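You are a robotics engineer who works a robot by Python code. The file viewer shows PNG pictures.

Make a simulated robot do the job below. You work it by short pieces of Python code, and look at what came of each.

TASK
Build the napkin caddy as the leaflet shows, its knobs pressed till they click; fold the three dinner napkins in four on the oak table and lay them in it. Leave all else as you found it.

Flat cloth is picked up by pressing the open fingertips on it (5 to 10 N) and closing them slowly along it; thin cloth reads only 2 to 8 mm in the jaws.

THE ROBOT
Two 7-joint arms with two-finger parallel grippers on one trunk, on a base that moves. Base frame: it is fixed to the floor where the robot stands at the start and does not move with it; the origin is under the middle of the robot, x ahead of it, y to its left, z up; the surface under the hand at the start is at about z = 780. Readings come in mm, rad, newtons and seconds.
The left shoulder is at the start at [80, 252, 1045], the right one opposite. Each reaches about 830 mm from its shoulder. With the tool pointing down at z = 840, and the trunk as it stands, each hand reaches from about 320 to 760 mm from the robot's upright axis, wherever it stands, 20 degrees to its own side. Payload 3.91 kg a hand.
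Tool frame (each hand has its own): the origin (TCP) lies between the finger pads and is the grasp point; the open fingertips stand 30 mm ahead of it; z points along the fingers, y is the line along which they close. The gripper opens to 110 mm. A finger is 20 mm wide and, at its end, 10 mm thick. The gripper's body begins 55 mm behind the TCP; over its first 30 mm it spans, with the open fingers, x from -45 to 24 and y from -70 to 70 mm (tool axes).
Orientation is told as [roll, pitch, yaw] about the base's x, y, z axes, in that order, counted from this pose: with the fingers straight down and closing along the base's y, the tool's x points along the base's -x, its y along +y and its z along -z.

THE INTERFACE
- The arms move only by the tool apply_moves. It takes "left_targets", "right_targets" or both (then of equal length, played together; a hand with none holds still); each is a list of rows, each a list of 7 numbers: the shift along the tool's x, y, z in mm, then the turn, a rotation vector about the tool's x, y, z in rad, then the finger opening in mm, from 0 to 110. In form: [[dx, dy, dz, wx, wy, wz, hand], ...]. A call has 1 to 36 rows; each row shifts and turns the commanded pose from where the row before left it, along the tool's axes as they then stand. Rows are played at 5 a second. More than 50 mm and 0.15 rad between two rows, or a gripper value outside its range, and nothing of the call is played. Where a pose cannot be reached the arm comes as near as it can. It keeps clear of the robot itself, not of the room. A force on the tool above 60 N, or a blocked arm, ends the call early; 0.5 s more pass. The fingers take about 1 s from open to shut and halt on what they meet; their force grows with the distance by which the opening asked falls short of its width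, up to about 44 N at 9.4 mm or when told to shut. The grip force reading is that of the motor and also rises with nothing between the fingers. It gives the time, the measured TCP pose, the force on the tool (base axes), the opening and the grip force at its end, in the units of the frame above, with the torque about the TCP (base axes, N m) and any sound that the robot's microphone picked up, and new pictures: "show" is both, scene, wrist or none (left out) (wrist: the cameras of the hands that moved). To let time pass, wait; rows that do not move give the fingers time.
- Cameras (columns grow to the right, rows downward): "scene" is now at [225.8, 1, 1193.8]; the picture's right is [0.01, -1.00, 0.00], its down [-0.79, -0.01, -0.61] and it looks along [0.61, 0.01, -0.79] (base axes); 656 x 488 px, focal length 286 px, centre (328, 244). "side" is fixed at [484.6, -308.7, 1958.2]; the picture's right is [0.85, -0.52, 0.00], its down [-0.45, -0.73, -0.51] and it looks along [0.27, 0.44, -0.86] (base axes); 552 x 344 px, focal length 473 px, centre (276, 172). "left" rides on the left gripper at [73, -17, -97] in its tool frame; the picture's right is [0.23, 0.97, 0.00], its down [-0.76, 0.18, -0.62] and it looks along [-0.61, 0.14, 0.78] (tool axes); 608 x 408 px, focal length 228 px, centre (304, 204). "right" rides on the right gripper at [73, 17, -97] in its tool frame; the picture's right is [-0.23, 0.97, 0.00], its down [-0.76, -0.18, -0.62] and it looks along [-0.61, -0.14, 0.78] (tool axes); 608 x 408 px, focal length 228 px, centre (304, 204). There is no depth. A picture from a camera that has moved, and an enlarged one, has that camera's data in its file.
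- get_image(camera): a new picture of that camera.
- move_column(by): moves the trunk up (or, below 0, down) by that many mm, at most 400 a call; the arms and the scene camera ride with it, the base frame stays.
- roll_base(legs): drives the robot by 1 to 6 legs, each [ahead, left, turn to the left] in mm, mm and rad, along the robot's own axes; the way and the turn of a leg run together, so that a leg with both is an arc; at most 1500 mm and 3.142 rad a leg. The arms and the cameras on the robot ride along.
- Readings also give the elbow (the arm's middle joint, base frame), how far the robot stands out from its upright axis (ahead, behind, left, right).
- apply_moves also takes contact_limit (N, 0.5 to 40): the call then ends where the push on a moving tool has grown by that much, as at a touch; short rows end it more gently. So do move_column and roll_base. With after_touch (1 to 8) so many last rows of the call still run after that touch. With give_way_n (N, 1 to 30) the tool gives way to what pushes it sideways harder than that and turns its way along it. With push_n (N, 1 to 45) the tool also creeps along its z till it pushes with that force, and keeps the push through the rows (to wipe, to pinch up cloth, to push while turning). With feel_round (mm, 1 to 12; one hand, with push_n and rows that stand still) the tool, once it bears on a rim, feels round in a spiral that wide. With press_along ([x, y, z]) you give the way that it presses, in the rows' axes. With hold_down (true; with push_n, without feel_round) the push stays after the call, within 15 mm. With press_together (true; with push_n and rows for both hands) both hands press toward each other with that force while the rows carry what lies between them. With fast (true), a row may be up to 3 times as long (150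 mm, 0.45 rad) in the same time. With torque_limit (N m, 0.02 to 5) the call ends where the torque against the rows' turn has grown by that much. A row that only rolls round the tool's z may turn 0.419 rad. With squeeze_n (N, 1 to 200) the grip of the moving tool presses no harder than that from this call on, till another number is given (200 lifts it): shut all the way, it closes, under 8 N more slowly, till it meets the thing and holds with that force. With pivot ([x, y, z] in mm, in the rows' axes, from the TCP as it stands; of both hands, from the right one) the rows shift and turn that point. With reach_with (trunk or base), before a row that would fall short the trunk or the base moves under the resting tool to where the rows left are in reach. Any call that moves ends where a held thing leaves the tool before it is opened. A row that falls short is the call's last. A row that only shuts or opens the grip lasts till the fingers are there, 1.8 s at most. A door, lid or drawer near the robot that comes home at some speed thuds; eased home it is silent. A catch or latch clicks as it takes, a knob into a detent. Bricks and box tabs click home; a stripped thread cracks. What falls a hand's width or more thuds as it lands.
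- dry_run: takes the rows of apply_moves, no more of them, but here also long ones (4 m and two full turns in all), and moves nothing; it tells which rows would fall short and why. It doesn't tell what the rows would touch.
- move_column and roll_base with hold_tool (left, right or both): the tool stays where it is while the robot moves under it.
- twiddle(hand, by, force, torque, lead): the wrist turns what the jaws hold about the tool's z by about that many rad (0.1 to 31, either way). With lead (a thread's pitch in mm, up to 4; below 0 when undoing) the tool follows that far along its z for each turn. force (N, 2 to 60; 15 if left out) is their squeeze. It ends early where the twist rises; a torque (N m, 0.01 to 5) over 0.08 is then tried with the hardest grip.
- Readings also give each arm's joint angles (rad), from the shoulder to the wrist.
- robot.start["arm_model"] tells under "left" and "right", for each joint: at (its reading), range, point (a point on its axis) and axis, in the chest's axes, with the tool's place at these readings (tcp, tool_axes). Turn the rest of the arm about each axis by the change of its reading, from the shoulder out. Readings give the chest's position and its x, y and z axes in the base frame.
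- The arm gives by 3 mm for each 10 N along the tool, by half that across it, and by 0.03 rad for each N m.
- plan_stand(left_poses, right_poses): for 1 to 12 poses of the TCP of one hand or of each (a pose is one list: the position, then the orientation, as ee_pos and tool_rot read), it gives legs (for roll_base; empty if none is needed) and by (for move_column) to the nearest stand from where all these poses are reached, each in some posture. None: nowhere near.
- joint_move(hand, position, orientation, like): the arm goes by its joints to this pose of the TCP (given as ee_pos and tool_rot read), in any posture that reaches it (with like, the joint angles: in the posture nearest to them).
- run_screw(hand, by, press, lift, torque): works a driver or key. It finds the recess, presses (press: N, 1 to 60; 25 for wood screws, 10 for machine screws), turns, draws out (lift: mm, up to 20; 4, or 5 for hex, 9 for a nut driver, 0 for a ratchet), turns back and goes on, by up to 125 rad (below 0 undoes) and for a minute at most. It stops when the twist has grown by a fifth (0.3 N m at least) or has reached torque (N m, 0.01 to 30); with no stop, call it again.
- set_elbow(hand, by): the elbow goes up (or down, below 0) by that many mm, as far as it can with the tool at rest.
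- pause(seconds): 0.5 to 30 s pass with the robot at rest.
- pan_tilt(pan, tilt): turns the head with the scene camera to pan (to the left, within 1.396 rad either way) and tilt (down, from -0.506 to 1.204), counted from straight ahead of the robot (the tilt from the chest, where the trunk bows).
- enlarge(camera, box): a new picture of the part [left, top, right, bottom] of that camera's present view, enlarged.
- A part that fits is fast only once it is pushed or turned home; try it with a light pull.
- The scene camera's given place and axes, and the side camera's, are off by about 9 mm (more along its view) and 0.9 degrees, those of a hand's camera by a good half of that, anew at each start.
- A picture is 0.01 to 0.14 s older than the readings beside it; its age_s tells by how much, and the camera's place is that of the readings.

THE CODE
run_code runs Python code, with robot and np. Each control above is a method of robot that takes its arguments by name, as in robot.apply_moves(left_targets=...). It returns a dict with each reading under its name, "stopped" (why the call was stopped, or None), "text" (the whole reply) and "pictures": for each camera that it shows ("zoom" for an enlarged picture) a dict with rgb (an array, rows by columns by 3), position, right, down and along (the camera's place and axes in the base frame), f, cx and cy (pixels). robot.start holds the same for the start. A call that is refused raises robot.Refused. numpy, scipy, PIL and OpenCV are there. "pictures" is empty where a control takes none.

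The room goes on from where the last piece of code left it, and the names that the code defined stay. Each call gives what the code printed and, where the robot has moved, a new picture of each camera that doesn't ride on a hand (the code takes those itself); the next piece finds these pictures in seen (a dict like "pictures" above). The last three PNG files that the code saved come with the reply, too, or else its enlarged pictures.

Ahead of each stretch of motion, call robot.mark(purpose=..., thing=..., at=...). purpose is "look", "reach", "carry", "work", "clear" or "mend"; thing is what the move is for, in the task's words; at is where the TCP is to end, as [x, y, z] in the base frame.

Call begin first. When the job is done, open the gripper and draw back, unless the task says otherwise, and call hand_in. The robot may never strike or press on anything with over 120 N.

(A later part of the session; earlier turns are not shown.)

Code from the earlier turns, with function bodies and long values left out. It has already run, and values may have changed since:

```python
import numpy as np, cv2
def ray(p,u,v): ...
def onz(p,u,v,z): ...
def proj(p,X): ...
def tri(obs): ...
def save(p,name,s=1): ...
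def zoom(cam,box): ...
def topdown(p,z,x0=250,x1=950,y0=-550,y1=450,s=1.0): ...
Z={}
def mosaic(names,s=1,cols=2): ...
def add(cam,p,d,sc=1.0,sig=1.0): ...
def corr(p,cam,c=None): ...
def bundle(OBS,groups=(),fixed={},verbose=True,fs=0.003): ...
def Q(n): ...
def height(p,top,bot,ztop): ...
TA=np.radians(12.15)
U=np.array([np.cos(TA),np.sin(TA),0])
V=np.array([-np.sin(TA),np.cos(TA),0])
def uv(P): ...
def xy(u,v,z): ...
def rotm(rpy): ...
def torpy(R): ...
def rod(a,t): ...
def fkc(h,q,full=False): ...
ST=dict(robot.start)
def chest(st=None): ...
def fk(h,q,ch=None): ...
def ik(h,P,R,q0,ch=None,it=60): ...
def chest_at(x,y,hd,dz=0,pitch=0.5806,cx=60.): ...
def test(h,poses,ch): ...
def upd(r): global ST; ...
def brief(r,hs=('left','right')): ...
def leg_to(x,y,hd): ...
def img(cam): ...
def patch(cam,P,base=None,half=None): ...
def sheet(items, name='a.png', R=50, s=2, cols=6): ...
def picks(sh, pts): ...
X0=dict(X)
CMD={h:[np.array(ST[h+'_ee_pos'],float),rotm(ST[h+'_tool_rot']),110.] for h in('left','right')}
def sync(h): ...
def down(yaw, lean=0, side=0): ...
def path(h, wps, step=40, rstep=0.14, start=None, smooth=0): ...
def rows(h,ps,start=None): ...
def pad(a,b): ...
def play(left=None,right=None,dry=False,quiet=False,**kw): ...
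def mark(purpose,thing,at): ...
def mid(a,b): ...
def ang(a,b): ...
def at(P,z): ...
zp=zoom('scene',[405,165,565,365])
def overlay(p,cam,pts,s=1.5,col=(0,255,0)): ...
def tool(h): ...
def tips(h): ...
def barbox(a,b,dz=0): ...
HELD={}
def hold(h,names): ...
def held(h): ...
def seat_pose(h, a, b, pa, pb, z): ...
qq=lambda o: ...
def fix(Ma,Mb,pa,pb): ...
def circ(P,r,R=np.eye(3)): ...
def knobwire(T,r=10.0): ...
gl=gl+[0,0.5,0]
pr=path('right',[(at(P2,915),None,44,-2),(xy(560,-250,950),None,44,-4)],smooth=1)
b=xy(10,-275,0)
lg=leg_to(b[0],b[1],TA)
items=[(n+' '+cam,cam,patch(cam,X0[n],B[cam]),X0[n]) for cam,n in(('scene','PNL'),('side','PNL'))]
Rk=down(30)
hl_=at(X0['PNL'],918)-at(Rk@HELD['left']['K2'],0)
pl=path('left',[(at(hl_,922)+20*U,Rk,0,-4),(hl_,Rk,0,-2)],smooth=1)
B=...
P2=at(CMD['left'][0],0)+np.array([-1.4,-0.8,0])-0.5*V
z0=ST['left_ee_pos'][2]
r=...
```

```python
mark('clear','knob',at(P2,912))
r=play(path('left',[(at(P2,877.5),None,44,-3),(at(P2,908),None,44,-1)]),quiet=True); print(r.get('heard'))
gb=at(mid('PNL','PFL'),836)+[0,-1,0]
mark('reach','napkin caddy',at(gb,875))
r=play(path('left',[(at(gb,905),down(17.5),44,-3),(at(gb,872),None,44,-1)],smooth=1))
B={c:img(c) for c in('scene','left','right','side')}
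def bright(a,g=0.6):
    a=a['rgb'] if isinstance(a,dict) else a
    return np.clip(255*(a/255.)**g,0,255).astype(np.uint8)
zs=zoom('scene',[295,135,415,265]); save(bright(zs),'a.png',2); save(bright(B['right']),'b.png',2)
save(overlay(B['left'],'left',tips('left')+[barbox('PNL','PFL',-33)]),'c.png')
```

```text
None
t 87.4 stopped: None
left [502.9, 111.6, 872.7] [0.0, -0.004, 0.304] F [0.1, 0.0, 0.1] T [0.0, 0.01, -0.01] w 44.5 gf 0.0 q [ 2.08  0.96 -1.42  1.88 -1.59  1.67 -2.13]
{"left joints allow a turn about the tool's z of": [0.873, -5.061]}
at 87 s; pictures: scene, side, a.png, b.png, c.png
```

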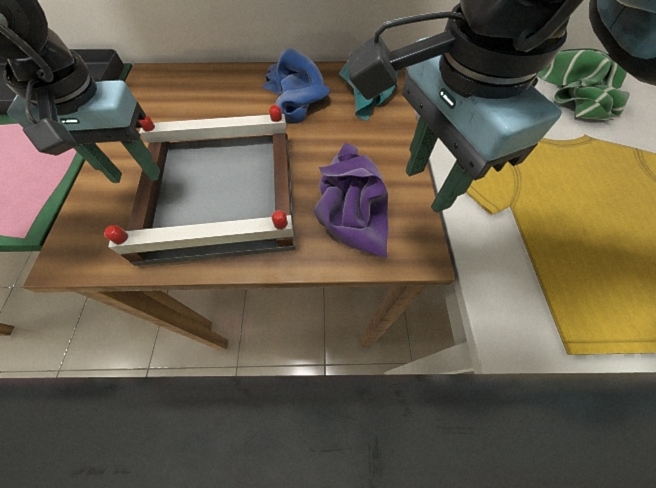

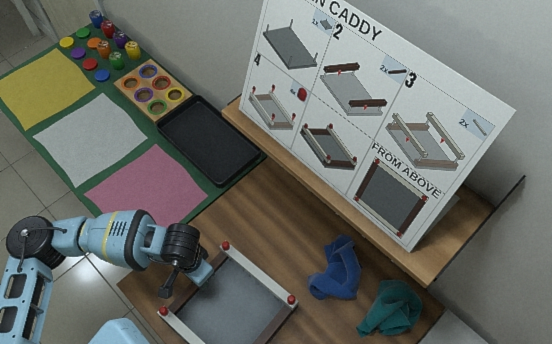

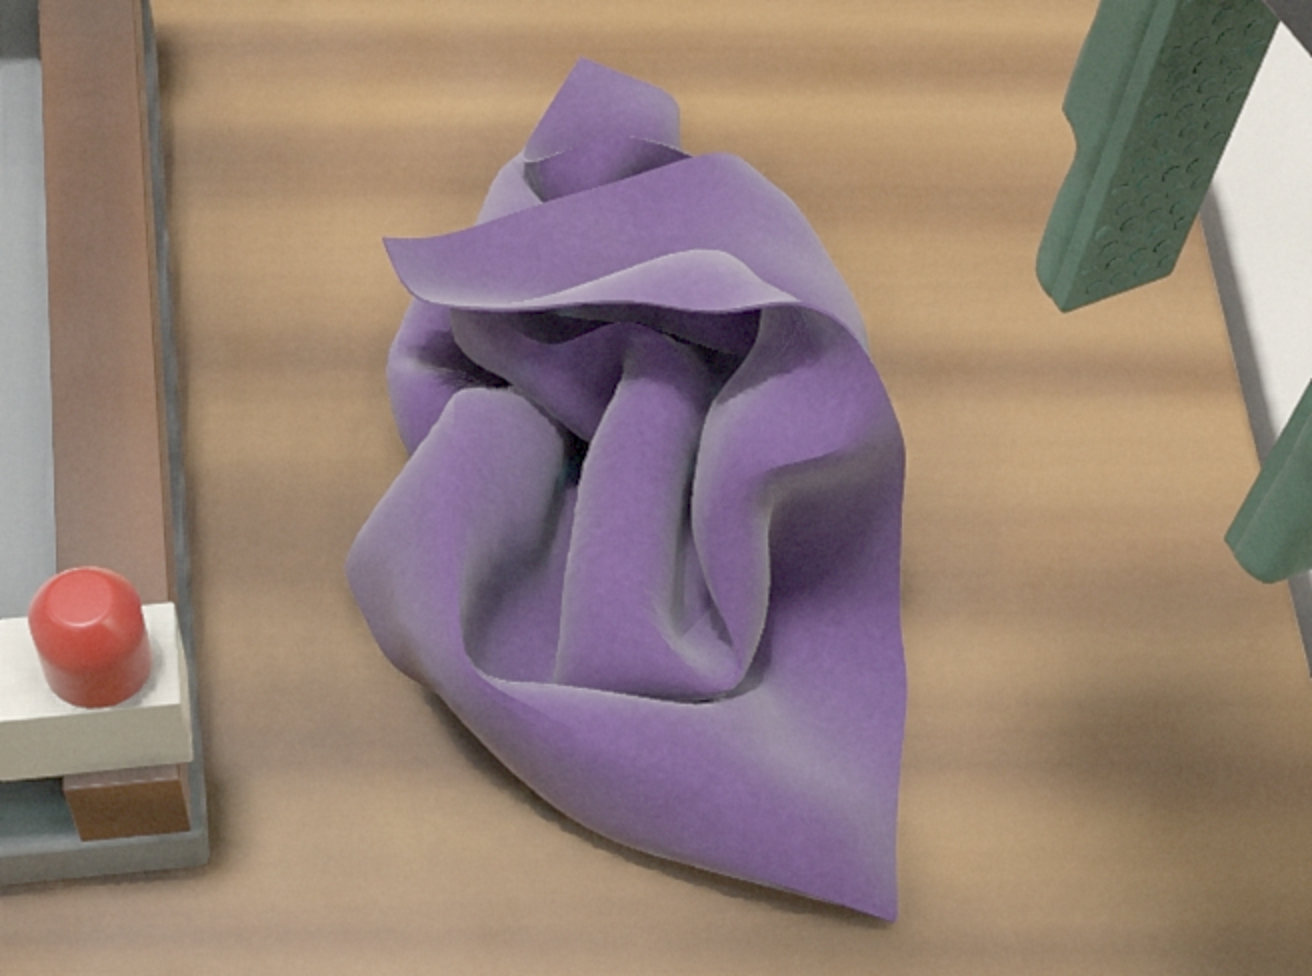

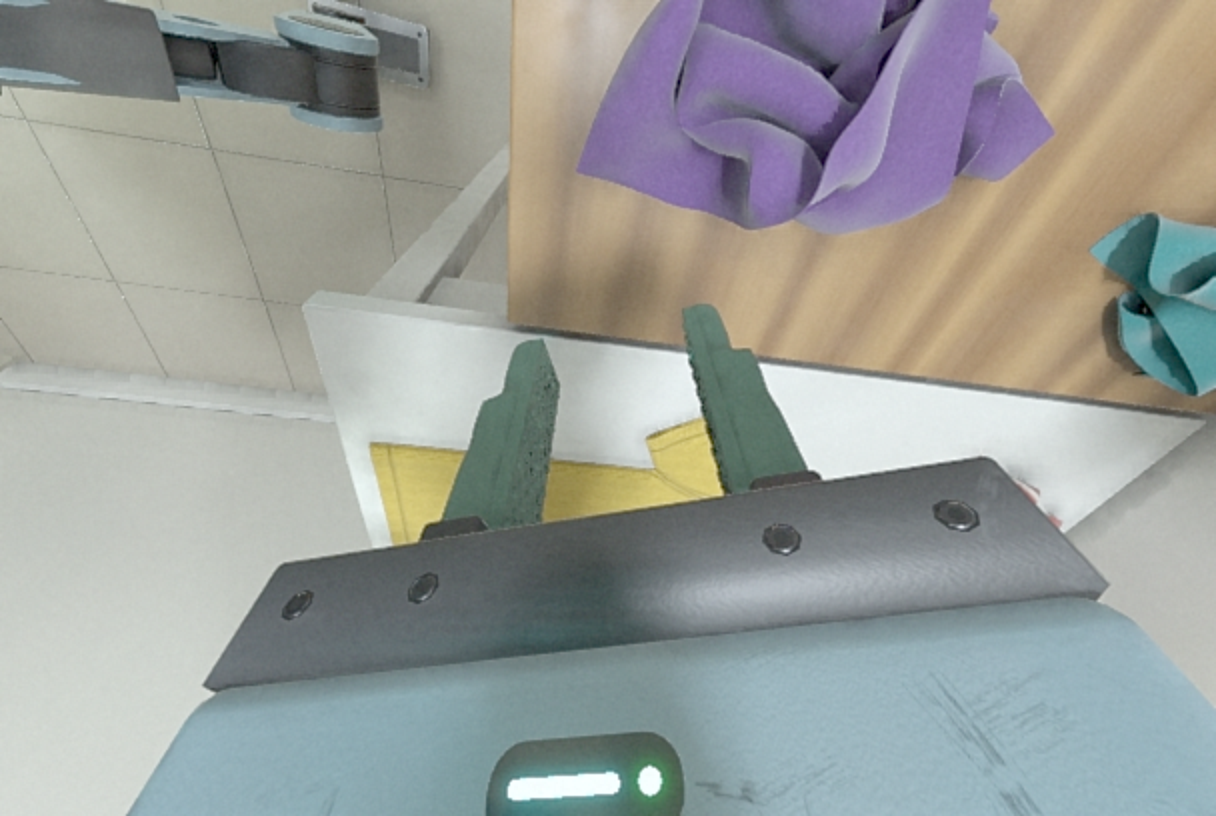

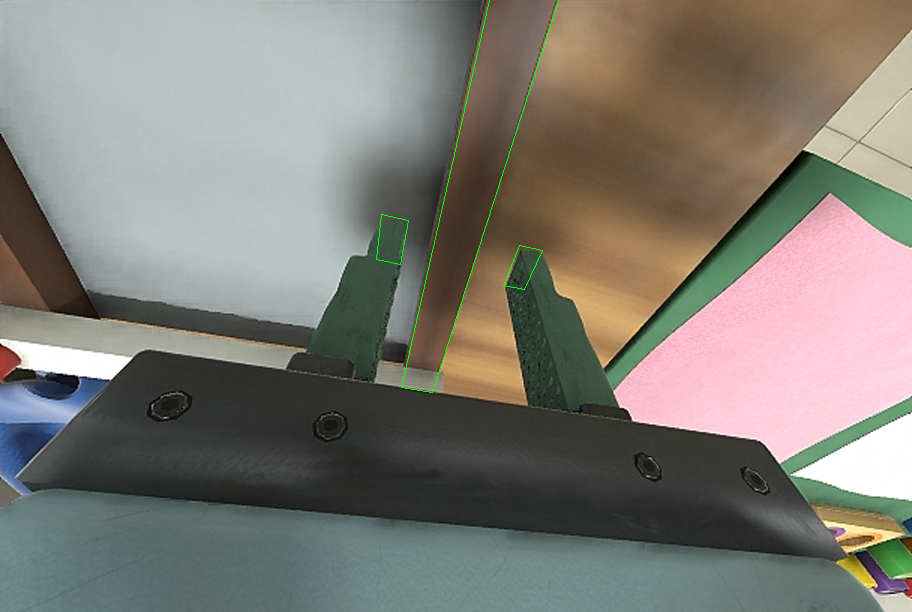

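```python
cs=corr(zs,'scene'); cp=corr(zp,'scene'); c5=Q('s5'); c3=Q('r3'); cr=corr(B['right'],'right')
def T(*obs):
    X,e=tri([(p,(u+0.5)/s,(v+0.5)/s) for p,s,u,v in obs]); print(uv(X).round(1),np.round(e,1)); return X
pA=T((cs,2,895,920),(cp,1.5,588,693),(c5,1.5,677,707),(c3,1,84,126))
pB=T((cs,2,385,238),(cp,1.5,277,283),(c3,1,338,282))
pE=T((cs,2,715,153),(cp,1.5,443,220),(c5,1.5,413,254),(c3,1,262,349))
pC=T((cs,2,583,60),(cp,1.5,337,150),(c3,1,329,361))
def polyray(p,s,pts,n=200):
    pts=np.array(pts,float); d=np.r_[0,np.cumsum(np.linalg.norm(np.diff(pts,axis=0),axis=1))]; t=np.linspace(0,d[-1],n)
    return np.c_[np.interp(t,d,pts[:,0]),np.interp(t,d,pts[:,1])]/s
e1=[(895,920),(906,680),(901,600),(905,450),(885,395),(862,345),(835,318),(800,305),(720,312),(620,302),(520,308),(450,307),(420,298),(400,272),(385,238)]
save(bright(zp),'a.png',1.5); save(bright(Z['s5']),'b.png',1.5); save(bright(Z['r3']),'c.png',2)
```

```text
[ 403.7 -369.3  784.7] [0.5 0.6 0.7 1.3]
[ 541.2 -270.1  829.1] [2.5 2.3 4.6]
[ 575.9 -342.6  820.4] [0.5 1.6 1.1 0.5]
[ 620.6 -314.9  805.8] [0.4 0.9 1.3]
at 87 s; pictures: a.png, b.png, c.png
```

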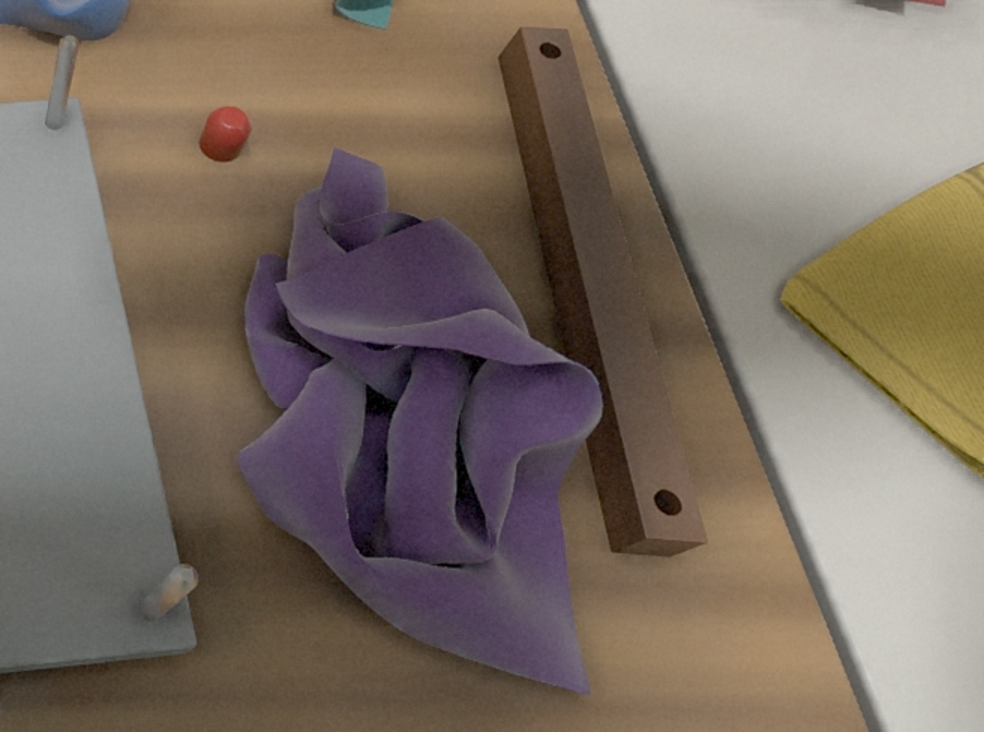

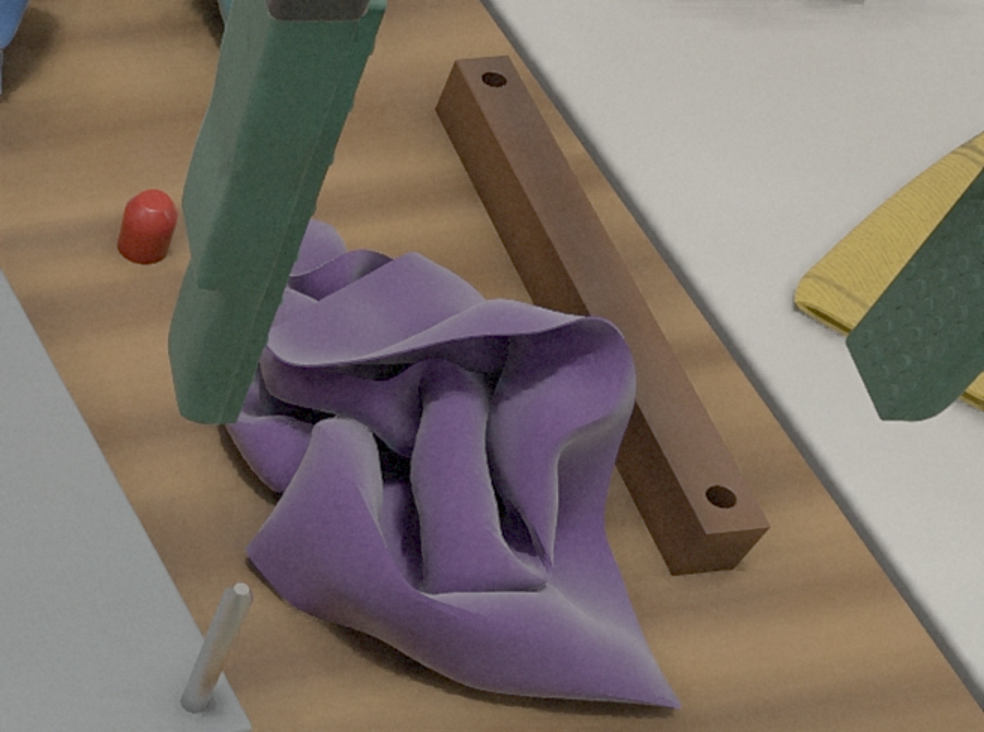

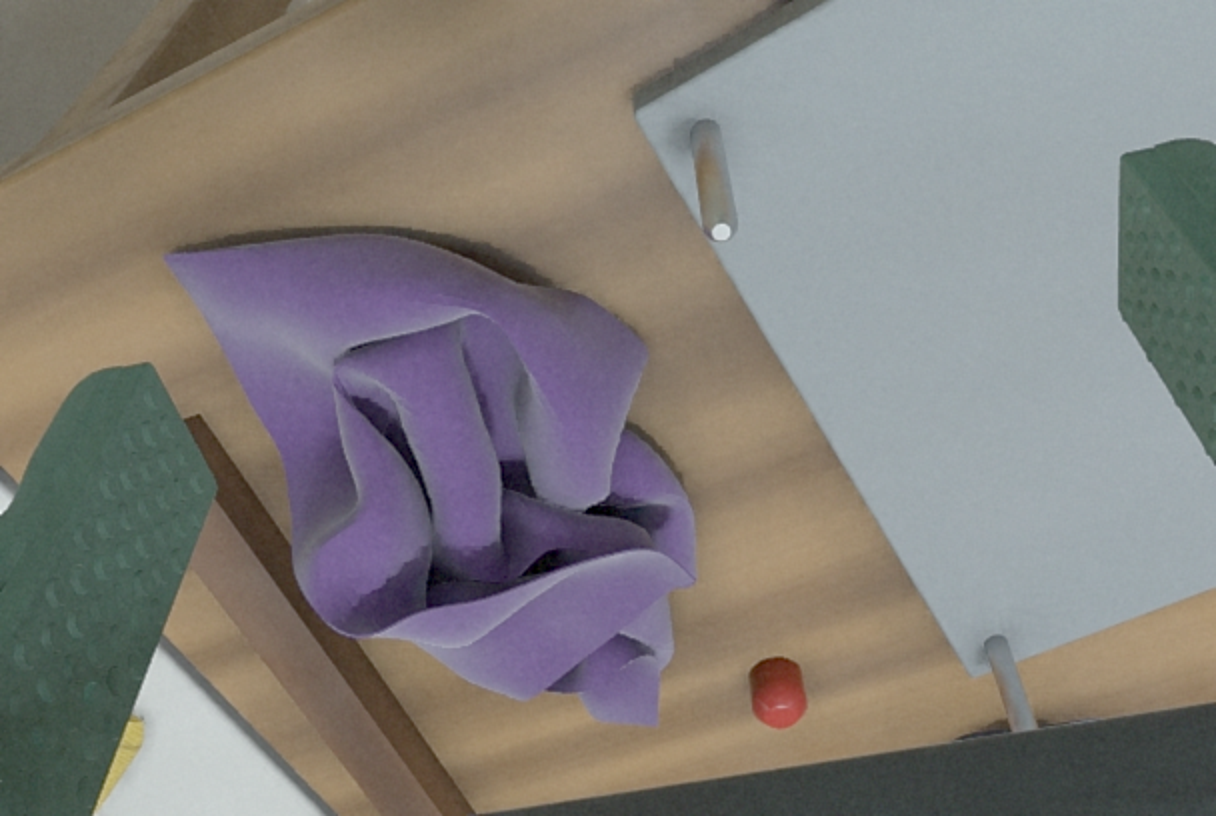

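```python
r=play(path('left',[(gb,None,44,-2)]),contact_limit=8,quiet=True); assert not r['stopped']
r=play(path('left',[(None,None,0)]))
mark('carry','napkin caddy',xy(610,133,836))
r=play(path('left',[(gb+12*V,None,0,-2)]),contact_limit=25)
```

```text
t 89.8 stopped: None
left [503.6, 111.5, 837.0] [0.0, -0.004, 0.304] F [0.0, 0.1, -0.2] T [-0.03, -0.01, 0.01] w 21.1 gf 43.9 q [ 2.01  0.96 -1.44  1.87 -1.65  1.61 -2.13]
{'left_mean force': [-0.11, 0.04, -0.06], 'right_mean force': [-0.06, -0.01, 0.18], "left joints allow a turn about the tool's z of": [0.873, -5.061]}
t 90.8 stopped: None
left [502.2, 117.7, 837.2] [-0.01, -0.002, 0.3] F [2.5, -11.1, 1.0] T [-0.14, -0.05, -0.03] w 20.7 gf 43.9 q [ 2.    0.98 -1.44  1.87 -1.64  1.6  -2.16]
{"left joints allow a turn about the tool's z of": [0.698, -5.061]}
at 91 s; pictures: scene, side
```

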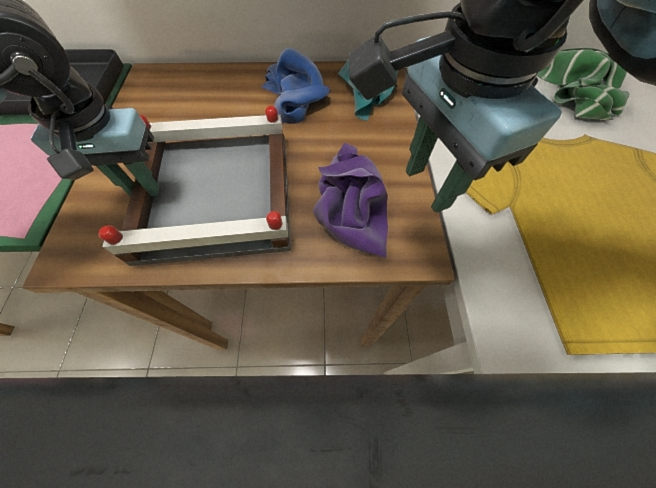

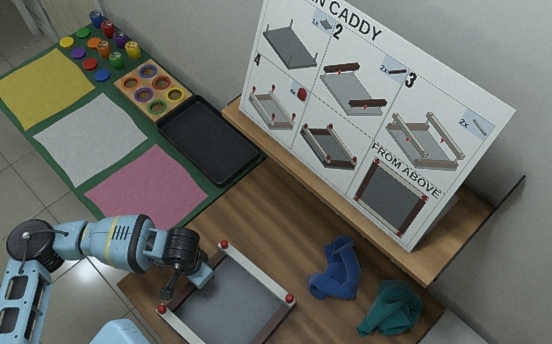

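```python
gc=xy(597,134,836.5)
pl=path('left',[(gb+35*V+8*U,down(16),0,12),(gc,down(13),0,14)],smooth=1)
r=play(pl)
B={c:img(c) for c in('scene','left','right','side')}
def tabmap(p,cam,z,u0=340,u1=930,v0=-500,v1=200,s=1.4,g=0.8):
    p=corr(p,cam); us=np.arange(u1,u0,-1/s); vs=np.arange(v1,v0,-1/s); A,Bv=np.meshgrid(us,vs,indexing='ij')
    P=A[...,None]*U+Bv[...,None]*V+np.array([0,0,z]); q=proj(p,P).astype(np.float32)
    im=np.ascontiguousarray(bright(cv2.remap(p['rgb'],q[...,0]-0.5,q[...,1]-0.5,cv2.INTER_CUBIC),g))
    for u in range(int(np.ceil(u0/50)*50),int(u1),50):
        rr=int((u1-u)*s); cv2.putText(im,str(u),(2,rr+4),0,0.4,(255,255,0),1)
        for v in range(int(np.ceil(v0/50)*50),int(v1),50): cv2.circle(im,(int((v1-v)*s),rr),1,(255,255,0),-1)
    for v in range(int(np.ceil(v0/50)*50),int(v1),50): cv2.putText(im,str(v),(int((v1-v)*s)-14,12),0,0.4,(255,255,0),1)
    return im
save(tabmap(B['scene'],'scene',840),'a.png')
```

```text
t 93.9 stopped: None
left [554.3, 250.9, 837.3] [-0.007, 0.01, 0.192] F [-5.1, -9.7, 0.2] T [-0.12, 0.05, -0.9] w 21.4 gf 43.9 q [ 2.03  0.96 -1.44  1.38 -1.64  1.6  -2.74]
{"left joints allow a turn about the tool's z of": [0.175, -5.76]}
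at 94 s; pictures: scene, side, a.png
```

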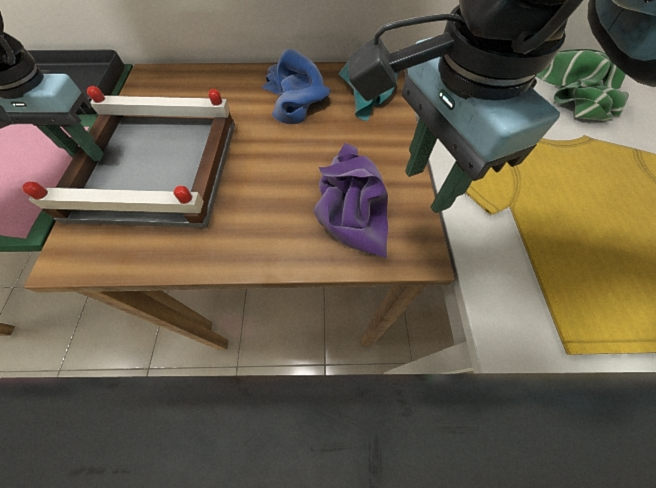

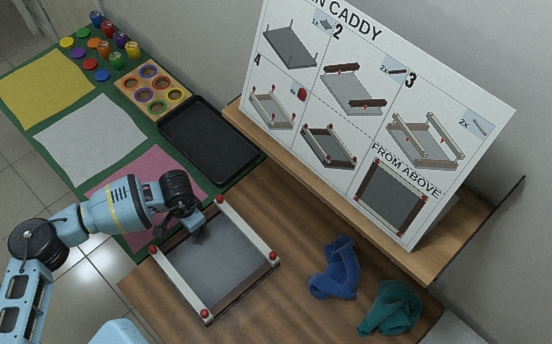

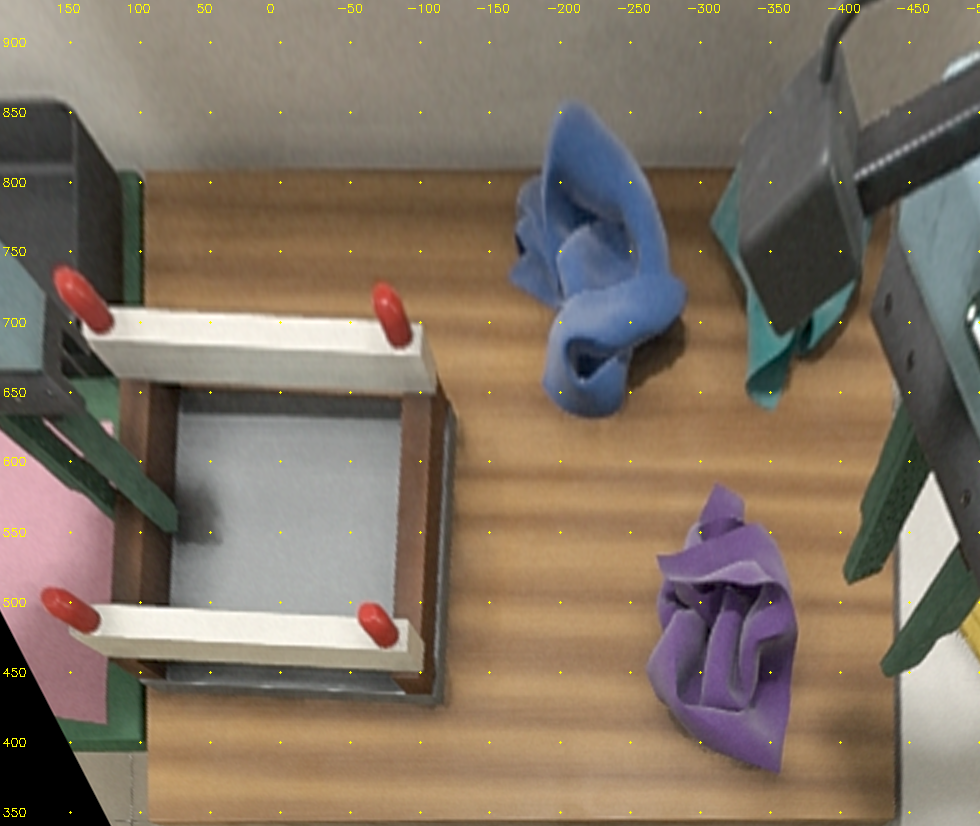

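```python
TD=np.degrees(TA)
def tl(tilt=0,dyaw=0,side=0): return down(TD+90+dyaw,-tilt,side)
def tr(tilt=0,dyaw=0,side=0): return down(TD-90+dyaw,-tilt,side)
print(uv(tl(45)[:,2]),uv(tl(45)[:,0]),uv(tr(45)[:,2]),uv(tr(45)[:,0]))
def dry(h,wps):
    ps=path(h,wps,step=400,rstep=1.0); r=robot.dry_run(**{h+'_targets':rows(h,ps)}); print(h,len(ps),r['text'].replace('\n',' | ')[:600])
dg=0.8*U+0.6*V; gA=at(pA,813)+34*dg
for z,t in((1150,0),(1200,0),(1250,0),(1250,30),(1250,45)):
    dry('left',[(at(gc,900),None,44),(at(gA,900),tl(0,37),44),(gA,None,44),(xy(480,-240,z),tl(t),0)])
for P,t in(((480,-500,950),90),((480,-320,900),90),((480,-320,870),70),((480,-420,1130),45),((480,-420,1130),20),((480,-420,1130),0)):
    dry('right',[(xy(*P),tr(t),44)])
```

```text
[ 0.    -0.707 -0.707] [ 0.    -0.707  0.707] [-0.     0.707 -0.707] [-0.     0.707  0.707]
left 6 left hand would fall short: row 4, 5, 6 (row 4: the arm would meet the other arm; short by 84.0 mm and 0.367 rad; another posture of the arm reaches the last pose; with reach_with the robot looks for a place from which the rows are in reach)
left 7 left hand would fall short: row 4, 5, 6 (row 4: the arm would meet the other arm; short by 84.0 mm and 0.367 rad; another posture of the arm reaches the last pose; with reach_with the robot looks for a place from which the rows are in reach)
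left 7 left hand would fall short: row 4, 5, 6, 7 (row 4: the arm would meet the other arm; short by 84.0 mm and 0.367 rad; the last pose is in reach with the trunk moved by 50.0 mm; with reach_with the robot looks for a place from which the rows are in reach)
left 7 left hand would fall short: row 4, 5, 6 (row 4: the arm would meet the other arm; short by 84.0 mm and 0.367 rad; another posture of the arm reaches the last pose; with reach_with the robot looks for a place from which the rows are in reach)
left 7 left hand would fall short: row 4, 5, 6 (row 4: the arm would meet the other arm; short by 84.0 mm and 0.367 rad; another posture of the arm reaches the last pose; with reach_with the robot looks for a place from which the rows are in reach)
right 2 every row is in reach
right 2 every row is in reach
right 2 every row is in reach
right 1 every row is in reach
right 1 every row is in reach
right 1 every row is in reach
at 94 s; pictures: scene, side
```

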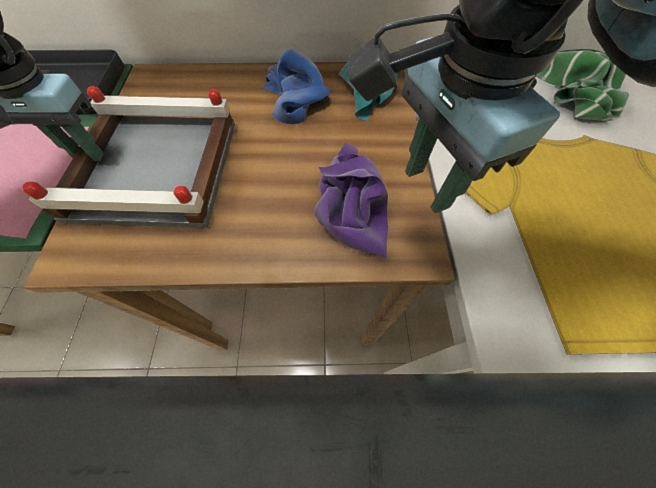

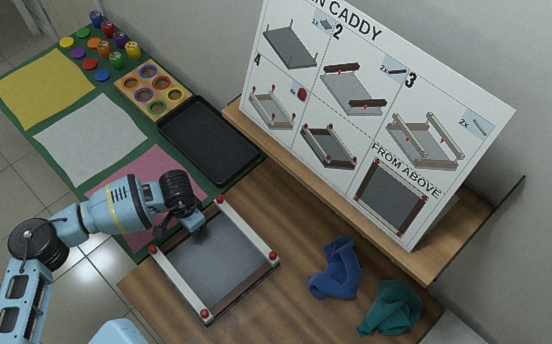

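```python
mark('clear','napkin caddy',at(gc,905))
sync('left'); CMD['left'][2]=0
r=play(path('left',[(None,None,44,-3),(at(CMD['left'][0],905),None,44,-2)]),quiet=True); print(r.get('heard'))
pl=path('left',[(xy(520,-110,935),down(75),44,-8),(at(gA,915)+30*V,tl(0,30),44,-8),(at(gA,860),tl(0,37),44,-2)],smooth=2)
pr=path('right',[(xy(470,-540,970),tr(75),50,-11)])
r=play(pl,pr,dry=True)
if 'every row' in r['text']:
    mark('reach','purple napkin',gA); r=play(pl,pr)
    B={c:img(c) for c in('scene','left','right','side')}
    def foot(h,P,R,w,z=None):
        o=[np.array([P+R@[x,s*y,30] for x,y in((-10,w/2),(10,w/2),(10,w/2+10),(-10,w/2+10),(-10,w/2))]) for s in(1,-1)]
        return o
    save(bright(overlay(B['left'],'left',foot('left',gA,tl(0,37),44)+[pA])),'a.png'); save(bright(B['right']),'b.png',1.5)
    for z,t in((1150,0),(1200,0),(1250,0),(1250,30),(1250,45)):
        dry('left',[(gA,None,44),(xy(480,-240,z),tl(t),0)])
```

```text
None
18 rows every row is in reach
t 100.2 stopped: None
left [513.1, -247.1, 855.8] [-0.016, -0.002, 2.459] F [-0.5, 0.2, 0.3] T [-0.02, -0.07, 0.0] w 44.2 gf 0.0 q [ 2.11  0.04 -1.53  1.62 -1.62  1.62  0.69]
right [572.2, -430.3, 970.6] [0.01, 1.312, -1.348] F [-0.3, -0.1, 0.2] T [-0.01, -0.01, -0.05] w 50.7 gf 0.0 q [ 1.61  1.31 -1.02  1.85 -0.44  1.12 -1.37]
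{"left joints allow a turn about the tool's z of": [3.665, -2.269], "right joints allow a turn about the tool's z of": [4.538, -1.745]}
left 2 every row is in reach
left 3 every row is in reach
left 3 every row is in reach
left 3 every row is in reach
left 3 every row is in reach
at 100 s; pictures: scene, side, a.png, b.png
```

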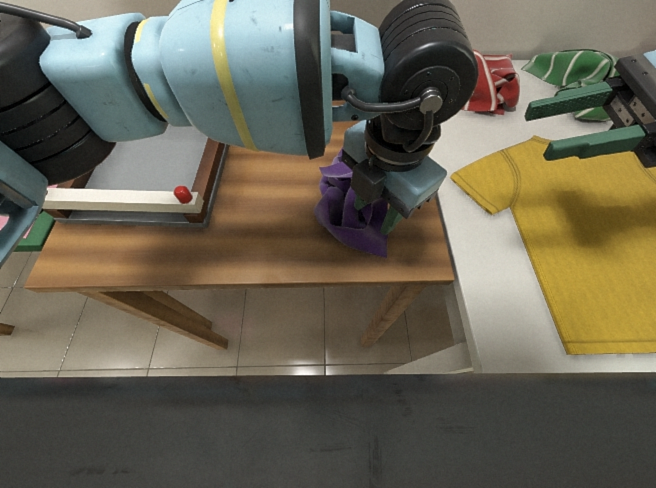

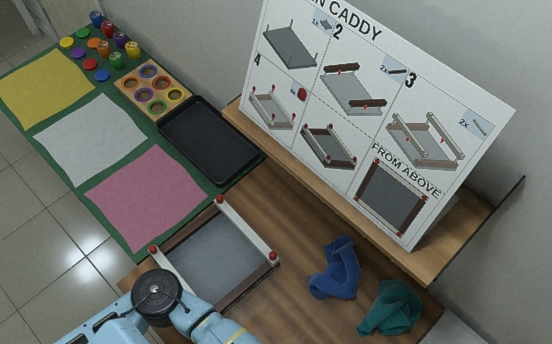

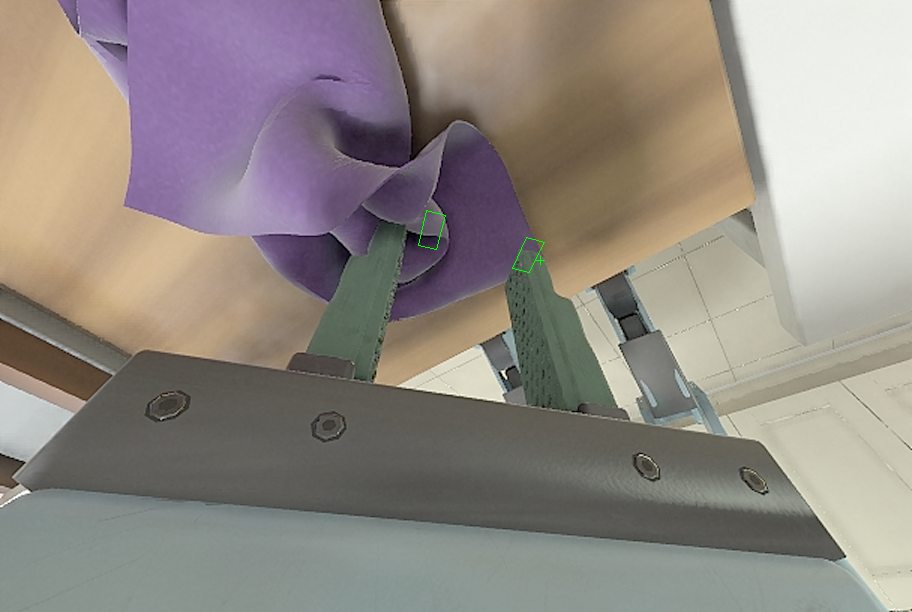

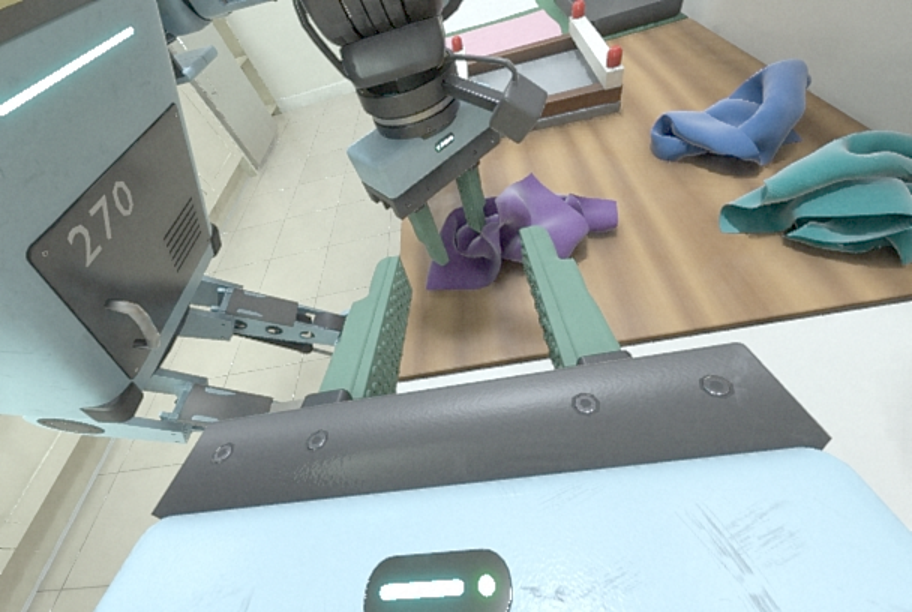

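```python
print(uv(gA),uv(np.array(ST['left_ee_pos'])),ST['left_elbow'],ST['chest position'],ST['robot x, y, heading']); print(r['text'])
fp=foot('left',gA,tl(0,37),44)
save(bright(overlay(zoom('right',[265,105,395,210]),'right',fp+[pA])),'a.png')
save(bright(overlay(zoom('scene',[315,180,425,270]),'scene',fp+[pA])),'b.png')
```

```text
[ 430.932 -348.866  813.   ] [ 449.599 -349.558  855.8  ] [421.1, 45.1, 1033.9] [125.7, -255.1, 1056.6] [65.2, -270.2, 0.198]
t: 100.2
left_ee_pos: [513.1, -247.1, 855.8]
left_tool_rot: [-0.016, -0.002, 2.459]
left_contact_force: [-0.5, 0.2, 0.3]
left_ft_torque: [-0.02, -0.07, 0.0]
left_grip_width: 44.2
left_gripper_force: 0.0
left_joint angles: [2.112, 0.038, -1.529, 1.616, -1.62, 1.625, 0.689]
left_elbow: [421.1, 45.1, 1033.9]
right_ee_pos: [572.2, -430.3, 970.6]
right_tool_rot: [0.01, 1.312, -1.348]
right_contact_force: [-0.3, -0.1, 0.2]
right_ft_torque: [-0.01, -0.01, -0.05]
right_grip_width: 50.7
right_gripper_force: 0.0
right_joint angles: [1.611, 1.309, -1.018, 1.852, -0.443, 1.115, -1.367]
right_elbow: [357.9, -786.1, 1002.0]
left joints allow a turn about the tool's z of: [3.665, -2.269]
right joints allow a turn about the tool's z of: [4.538, -1.745]
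trunk travel left (down, up): [-307.0, 207.0]
robot x, y, heading: [65.2, -270.2, 0.198]
stands out: [530.0, 320.0, 310.0, 640.0]
chest position: [125.7, -255.1, 1056.6]
chest axes: [[0.8194, 0.1688, -0.5478], [-0.2018, 0.9794, -0.0001], [0.5365, 0.1106, 0.8366]]
head pan, tilt: [0.0, 1.1]
at 100 s; pictures: a.png, b.png
```

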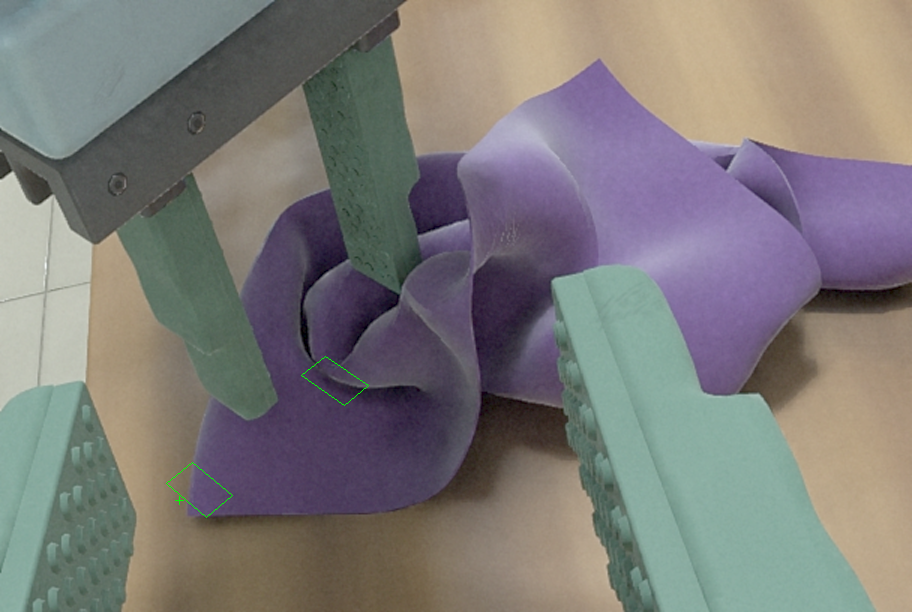

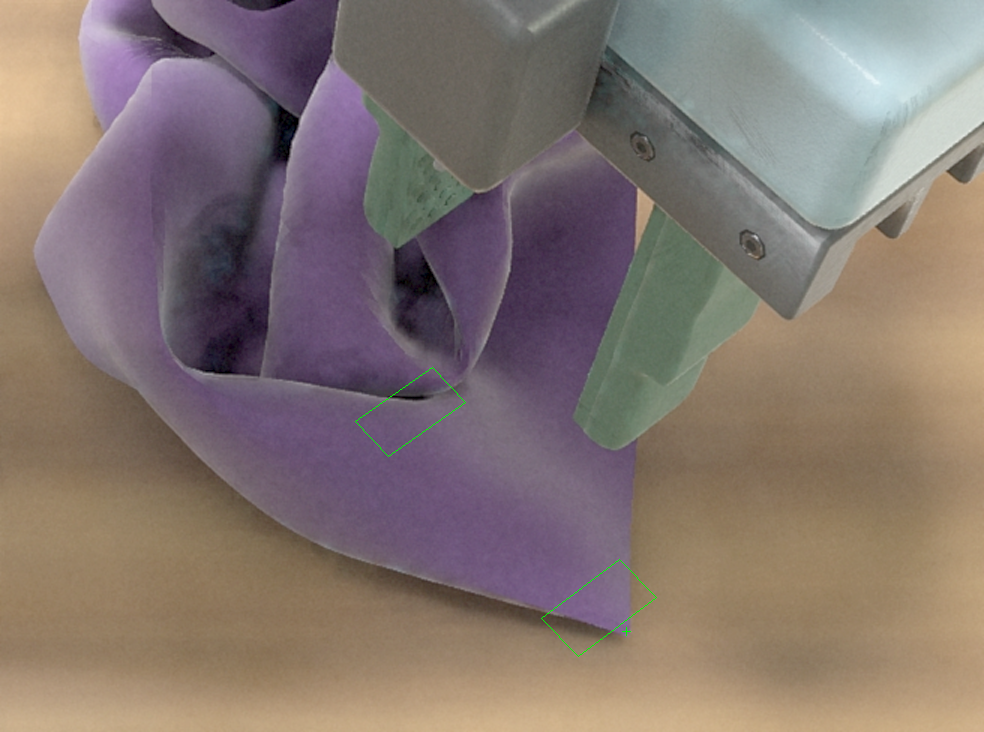

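```python
def play(left=None,right=None,dry=False,quiet=False,**kw):
    if left and right: left,right=pad(left,right)
    ps={h:p for h,p in(('left',left),('right',right)) if p}
    if dry:
        r=robot.dry_run(**{h+'_targets':rows(h,p) for h,p in ps.items()}); print(len(next(iter(ps.values()))),'rows',r['text']); return r
    r=upd(robot.apply_moves(**{h+'_targets':rows(h,p) for h,p in ps.items()},**kw))
    for h,p in ps.items():
        P=np.array(ST[h+'_ee_pos'],float)
        if r['stopped']:
            k=int(np.argmin([np.linalg.norm(x[0]-P) for x in p])); CMD[h]=[P,p[k][1].copy(),p[k][2]]
        else:
            CMD[h]=[p[-1][0].copy(),p[-1][1].copy(),p[-1][2]]
            if kw.get('push_n'): CMD[h][0]=P
    if not quiet: brief(r,tuple(ps))
    elif r['stopped'] or r.get('heard'): print(r['stopped'],r.get('heard'))
    return r
sync('left'); sync('right')
gA=at(pA,813)+28*dg
mark('reach','purple napkin',gA)
r=play(path('left',[(at(gA,850)-4*dg,tl(0,37),32,-2),(at(gA,825),None,32,-2)]),quiet=True)
r=play(path('left',[(at(gA,808),None,32,-4)]),contact_limit=5)
save(bright(zoom('right',[265,105,395,210])),'a.png',1.5)
save(bright(zoom('left',[225,95,385,215])),'b.png',1.5)
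```

```text
t 102.9 stopped: stopped in row 4 (left hand): the force on the tool changed by as much as was asked; the commanded pose now lies on the row's line, as far along as the tool got
left [490.7, -255.3, 814.7] [0.002, 0.007, 2.431] F [0.4, 0.2, 1.3] T [-0.02, 0.03, 0.0] w 32.0 gf 0.1 q [ 2.04  0.04 -1.58  1.68 -1.68  1.56  0.73]
{"left joints allow a turn about the tool's z of": [3.665, -2.443], 'stopped in row 4 (left hand)': "the force on the tool changed by as much as was asked; the commanded pose now lies on the row's line, as far along as the tool got"}
at 103 s; pictures: scene, side, a.png, b.png
```

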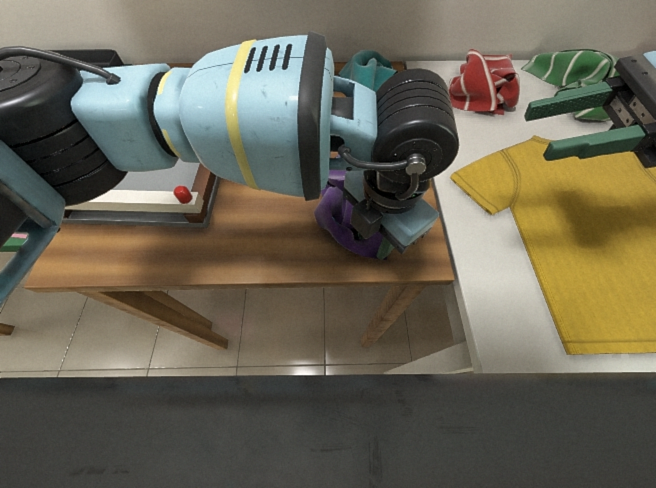

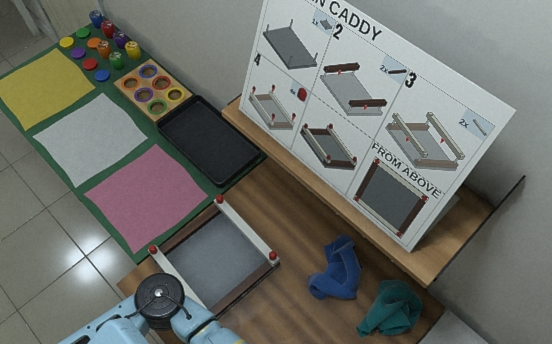

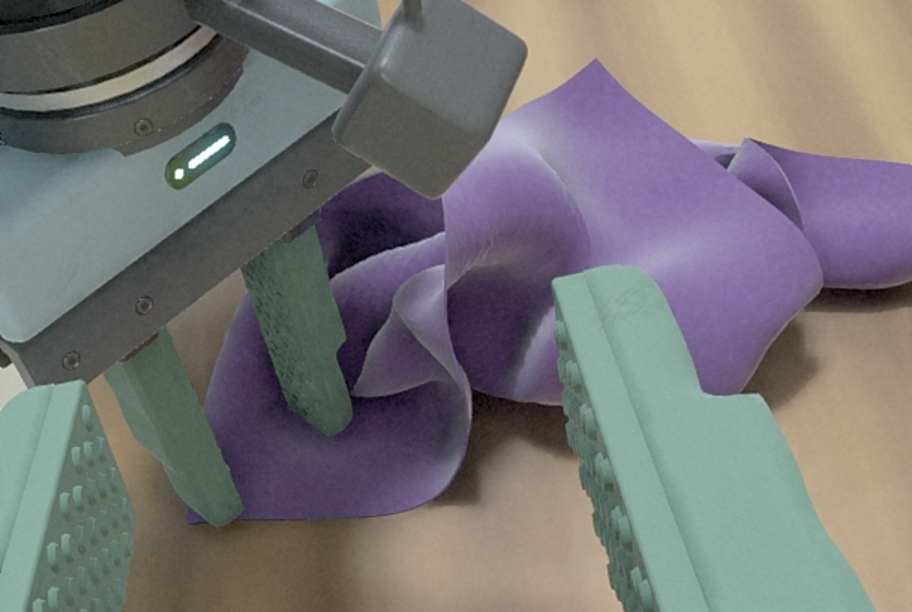

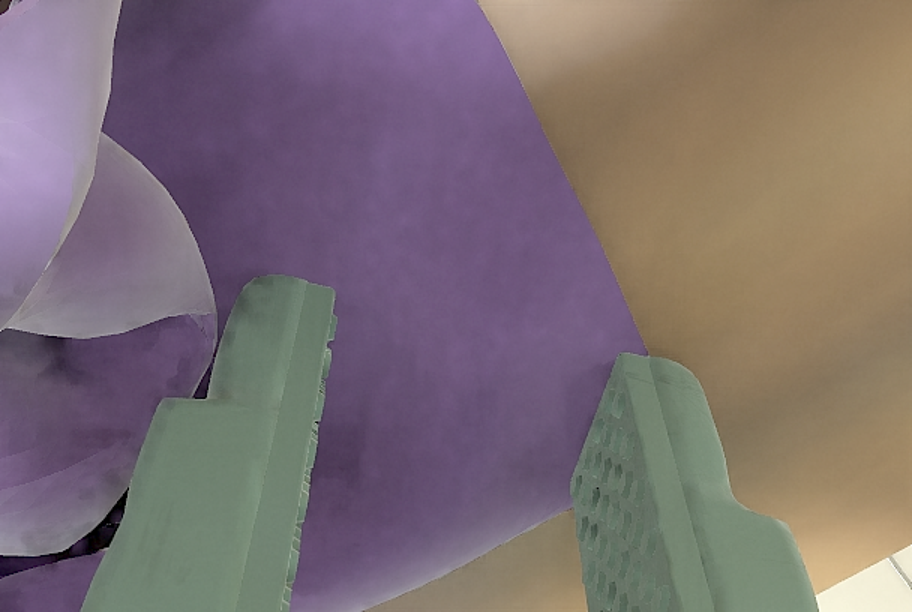

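```python
def closing(h,w0,step=4):
    P,R,_=CMD[h]; ws=[w0,w0]+list(np.arange(w0-step,11.9,-step))+[0,0,0]
    return [[P.copy(),R.copy(),float(w)] for w in ws]
mark('work','purple napkin',gA)
r=play(closing('left',32),push_n=7)
save(bright(zoom('right',[265,105,395,210])),'a.png',1.5)
save(bright(zoom('left',[225,95,385,215])),'b.png',1.5)
```

```text
t 111.7 stopped: None
left [490.4, -255.8, 814.4] [0.003, 0.007, 2.429] F [0.1, 0.7, 7.1] T [0.0, 0.01, -0.01] w 2.0 gf 44.0 q [ 2.04  0.04 -1.58  1.68 -1.68  1.56  0.72]
{'left_mean force': [-0.74, -0.61, 6.64], 'right_mean force': [-0.42, 0.07, 0.25], "left joints allow a turn about the tool's z of": [3.665, -2.443]}
at 112 s; pictures: scene, side, a.png, b.png
```

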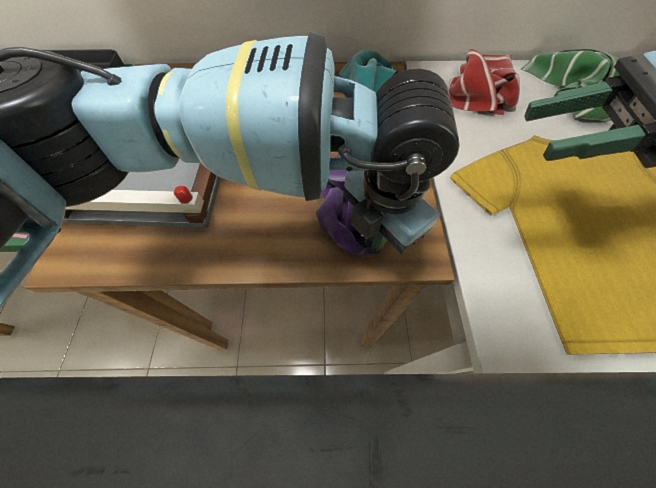

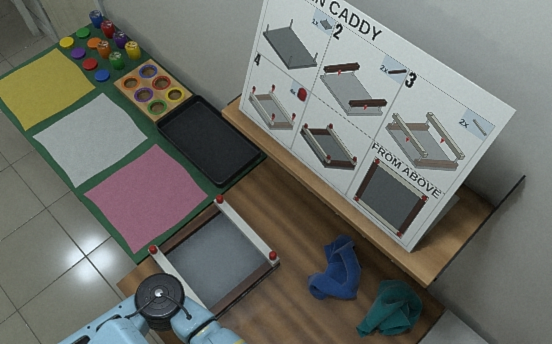

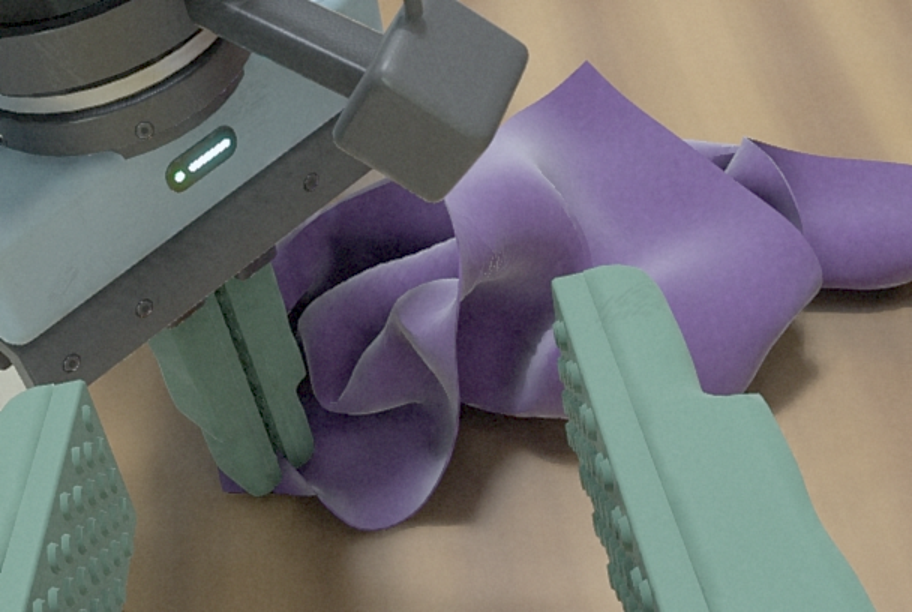

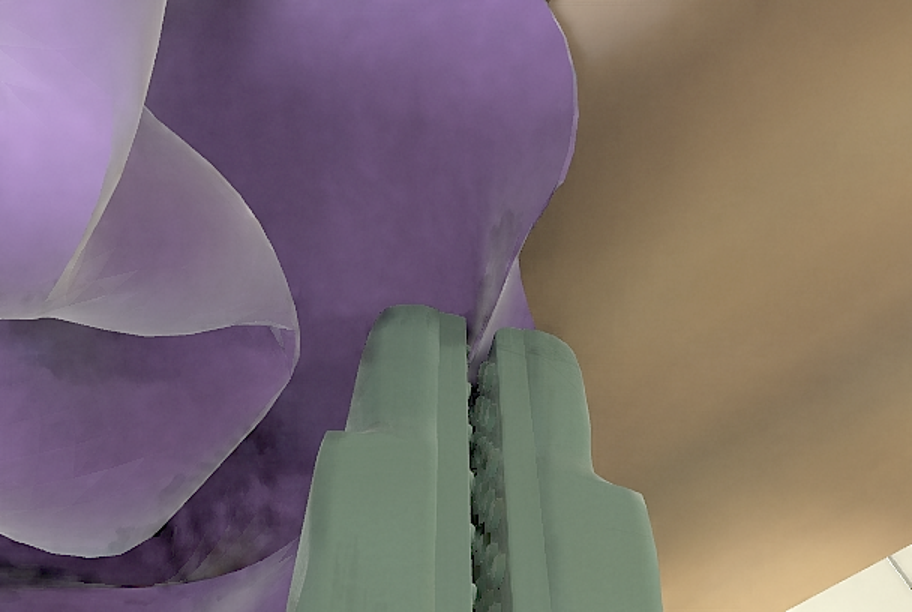

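```python
mark('work','purple napkin',xy(500,-260,1235))
pl=path('left',[(at(gA,845),None,0,-2),(xy(490,-310,1020),tl(0,20),0,35),(xy(500,-260,1235),tl(15,0),0,35)],smooth=2)
r=play(pl,dry=True)
if 'every row' in r['text']:
    r=play(pl)
    B={c:img(c) for c in('scene','left','right','side')}
    save(bright(B['right']),'a.png',1.5); save(bright(B['left']),'b.png',1.5); save(bright(zoom('scene',[200,0,460,260])),'c.png',1.5)
```

```text
15 rows every row is in reach
t 115.2 stopped: None
left [542.2, -146.3, 1231.5] [0.0, 0.267, 1.791] F [0.4, 0.0, -0.3] T [-0.01, 0.06, 0.02] w 1.7 gf 44.4 q [ 2.7   0.16 -1.2   1.07 -1.12  1.95 -0.38]
{"left joints allow a turn about the tool's z of": [2.618, -3.491]}
at 116 s; pictures: scene, side, a.png, b.png, c.png
```

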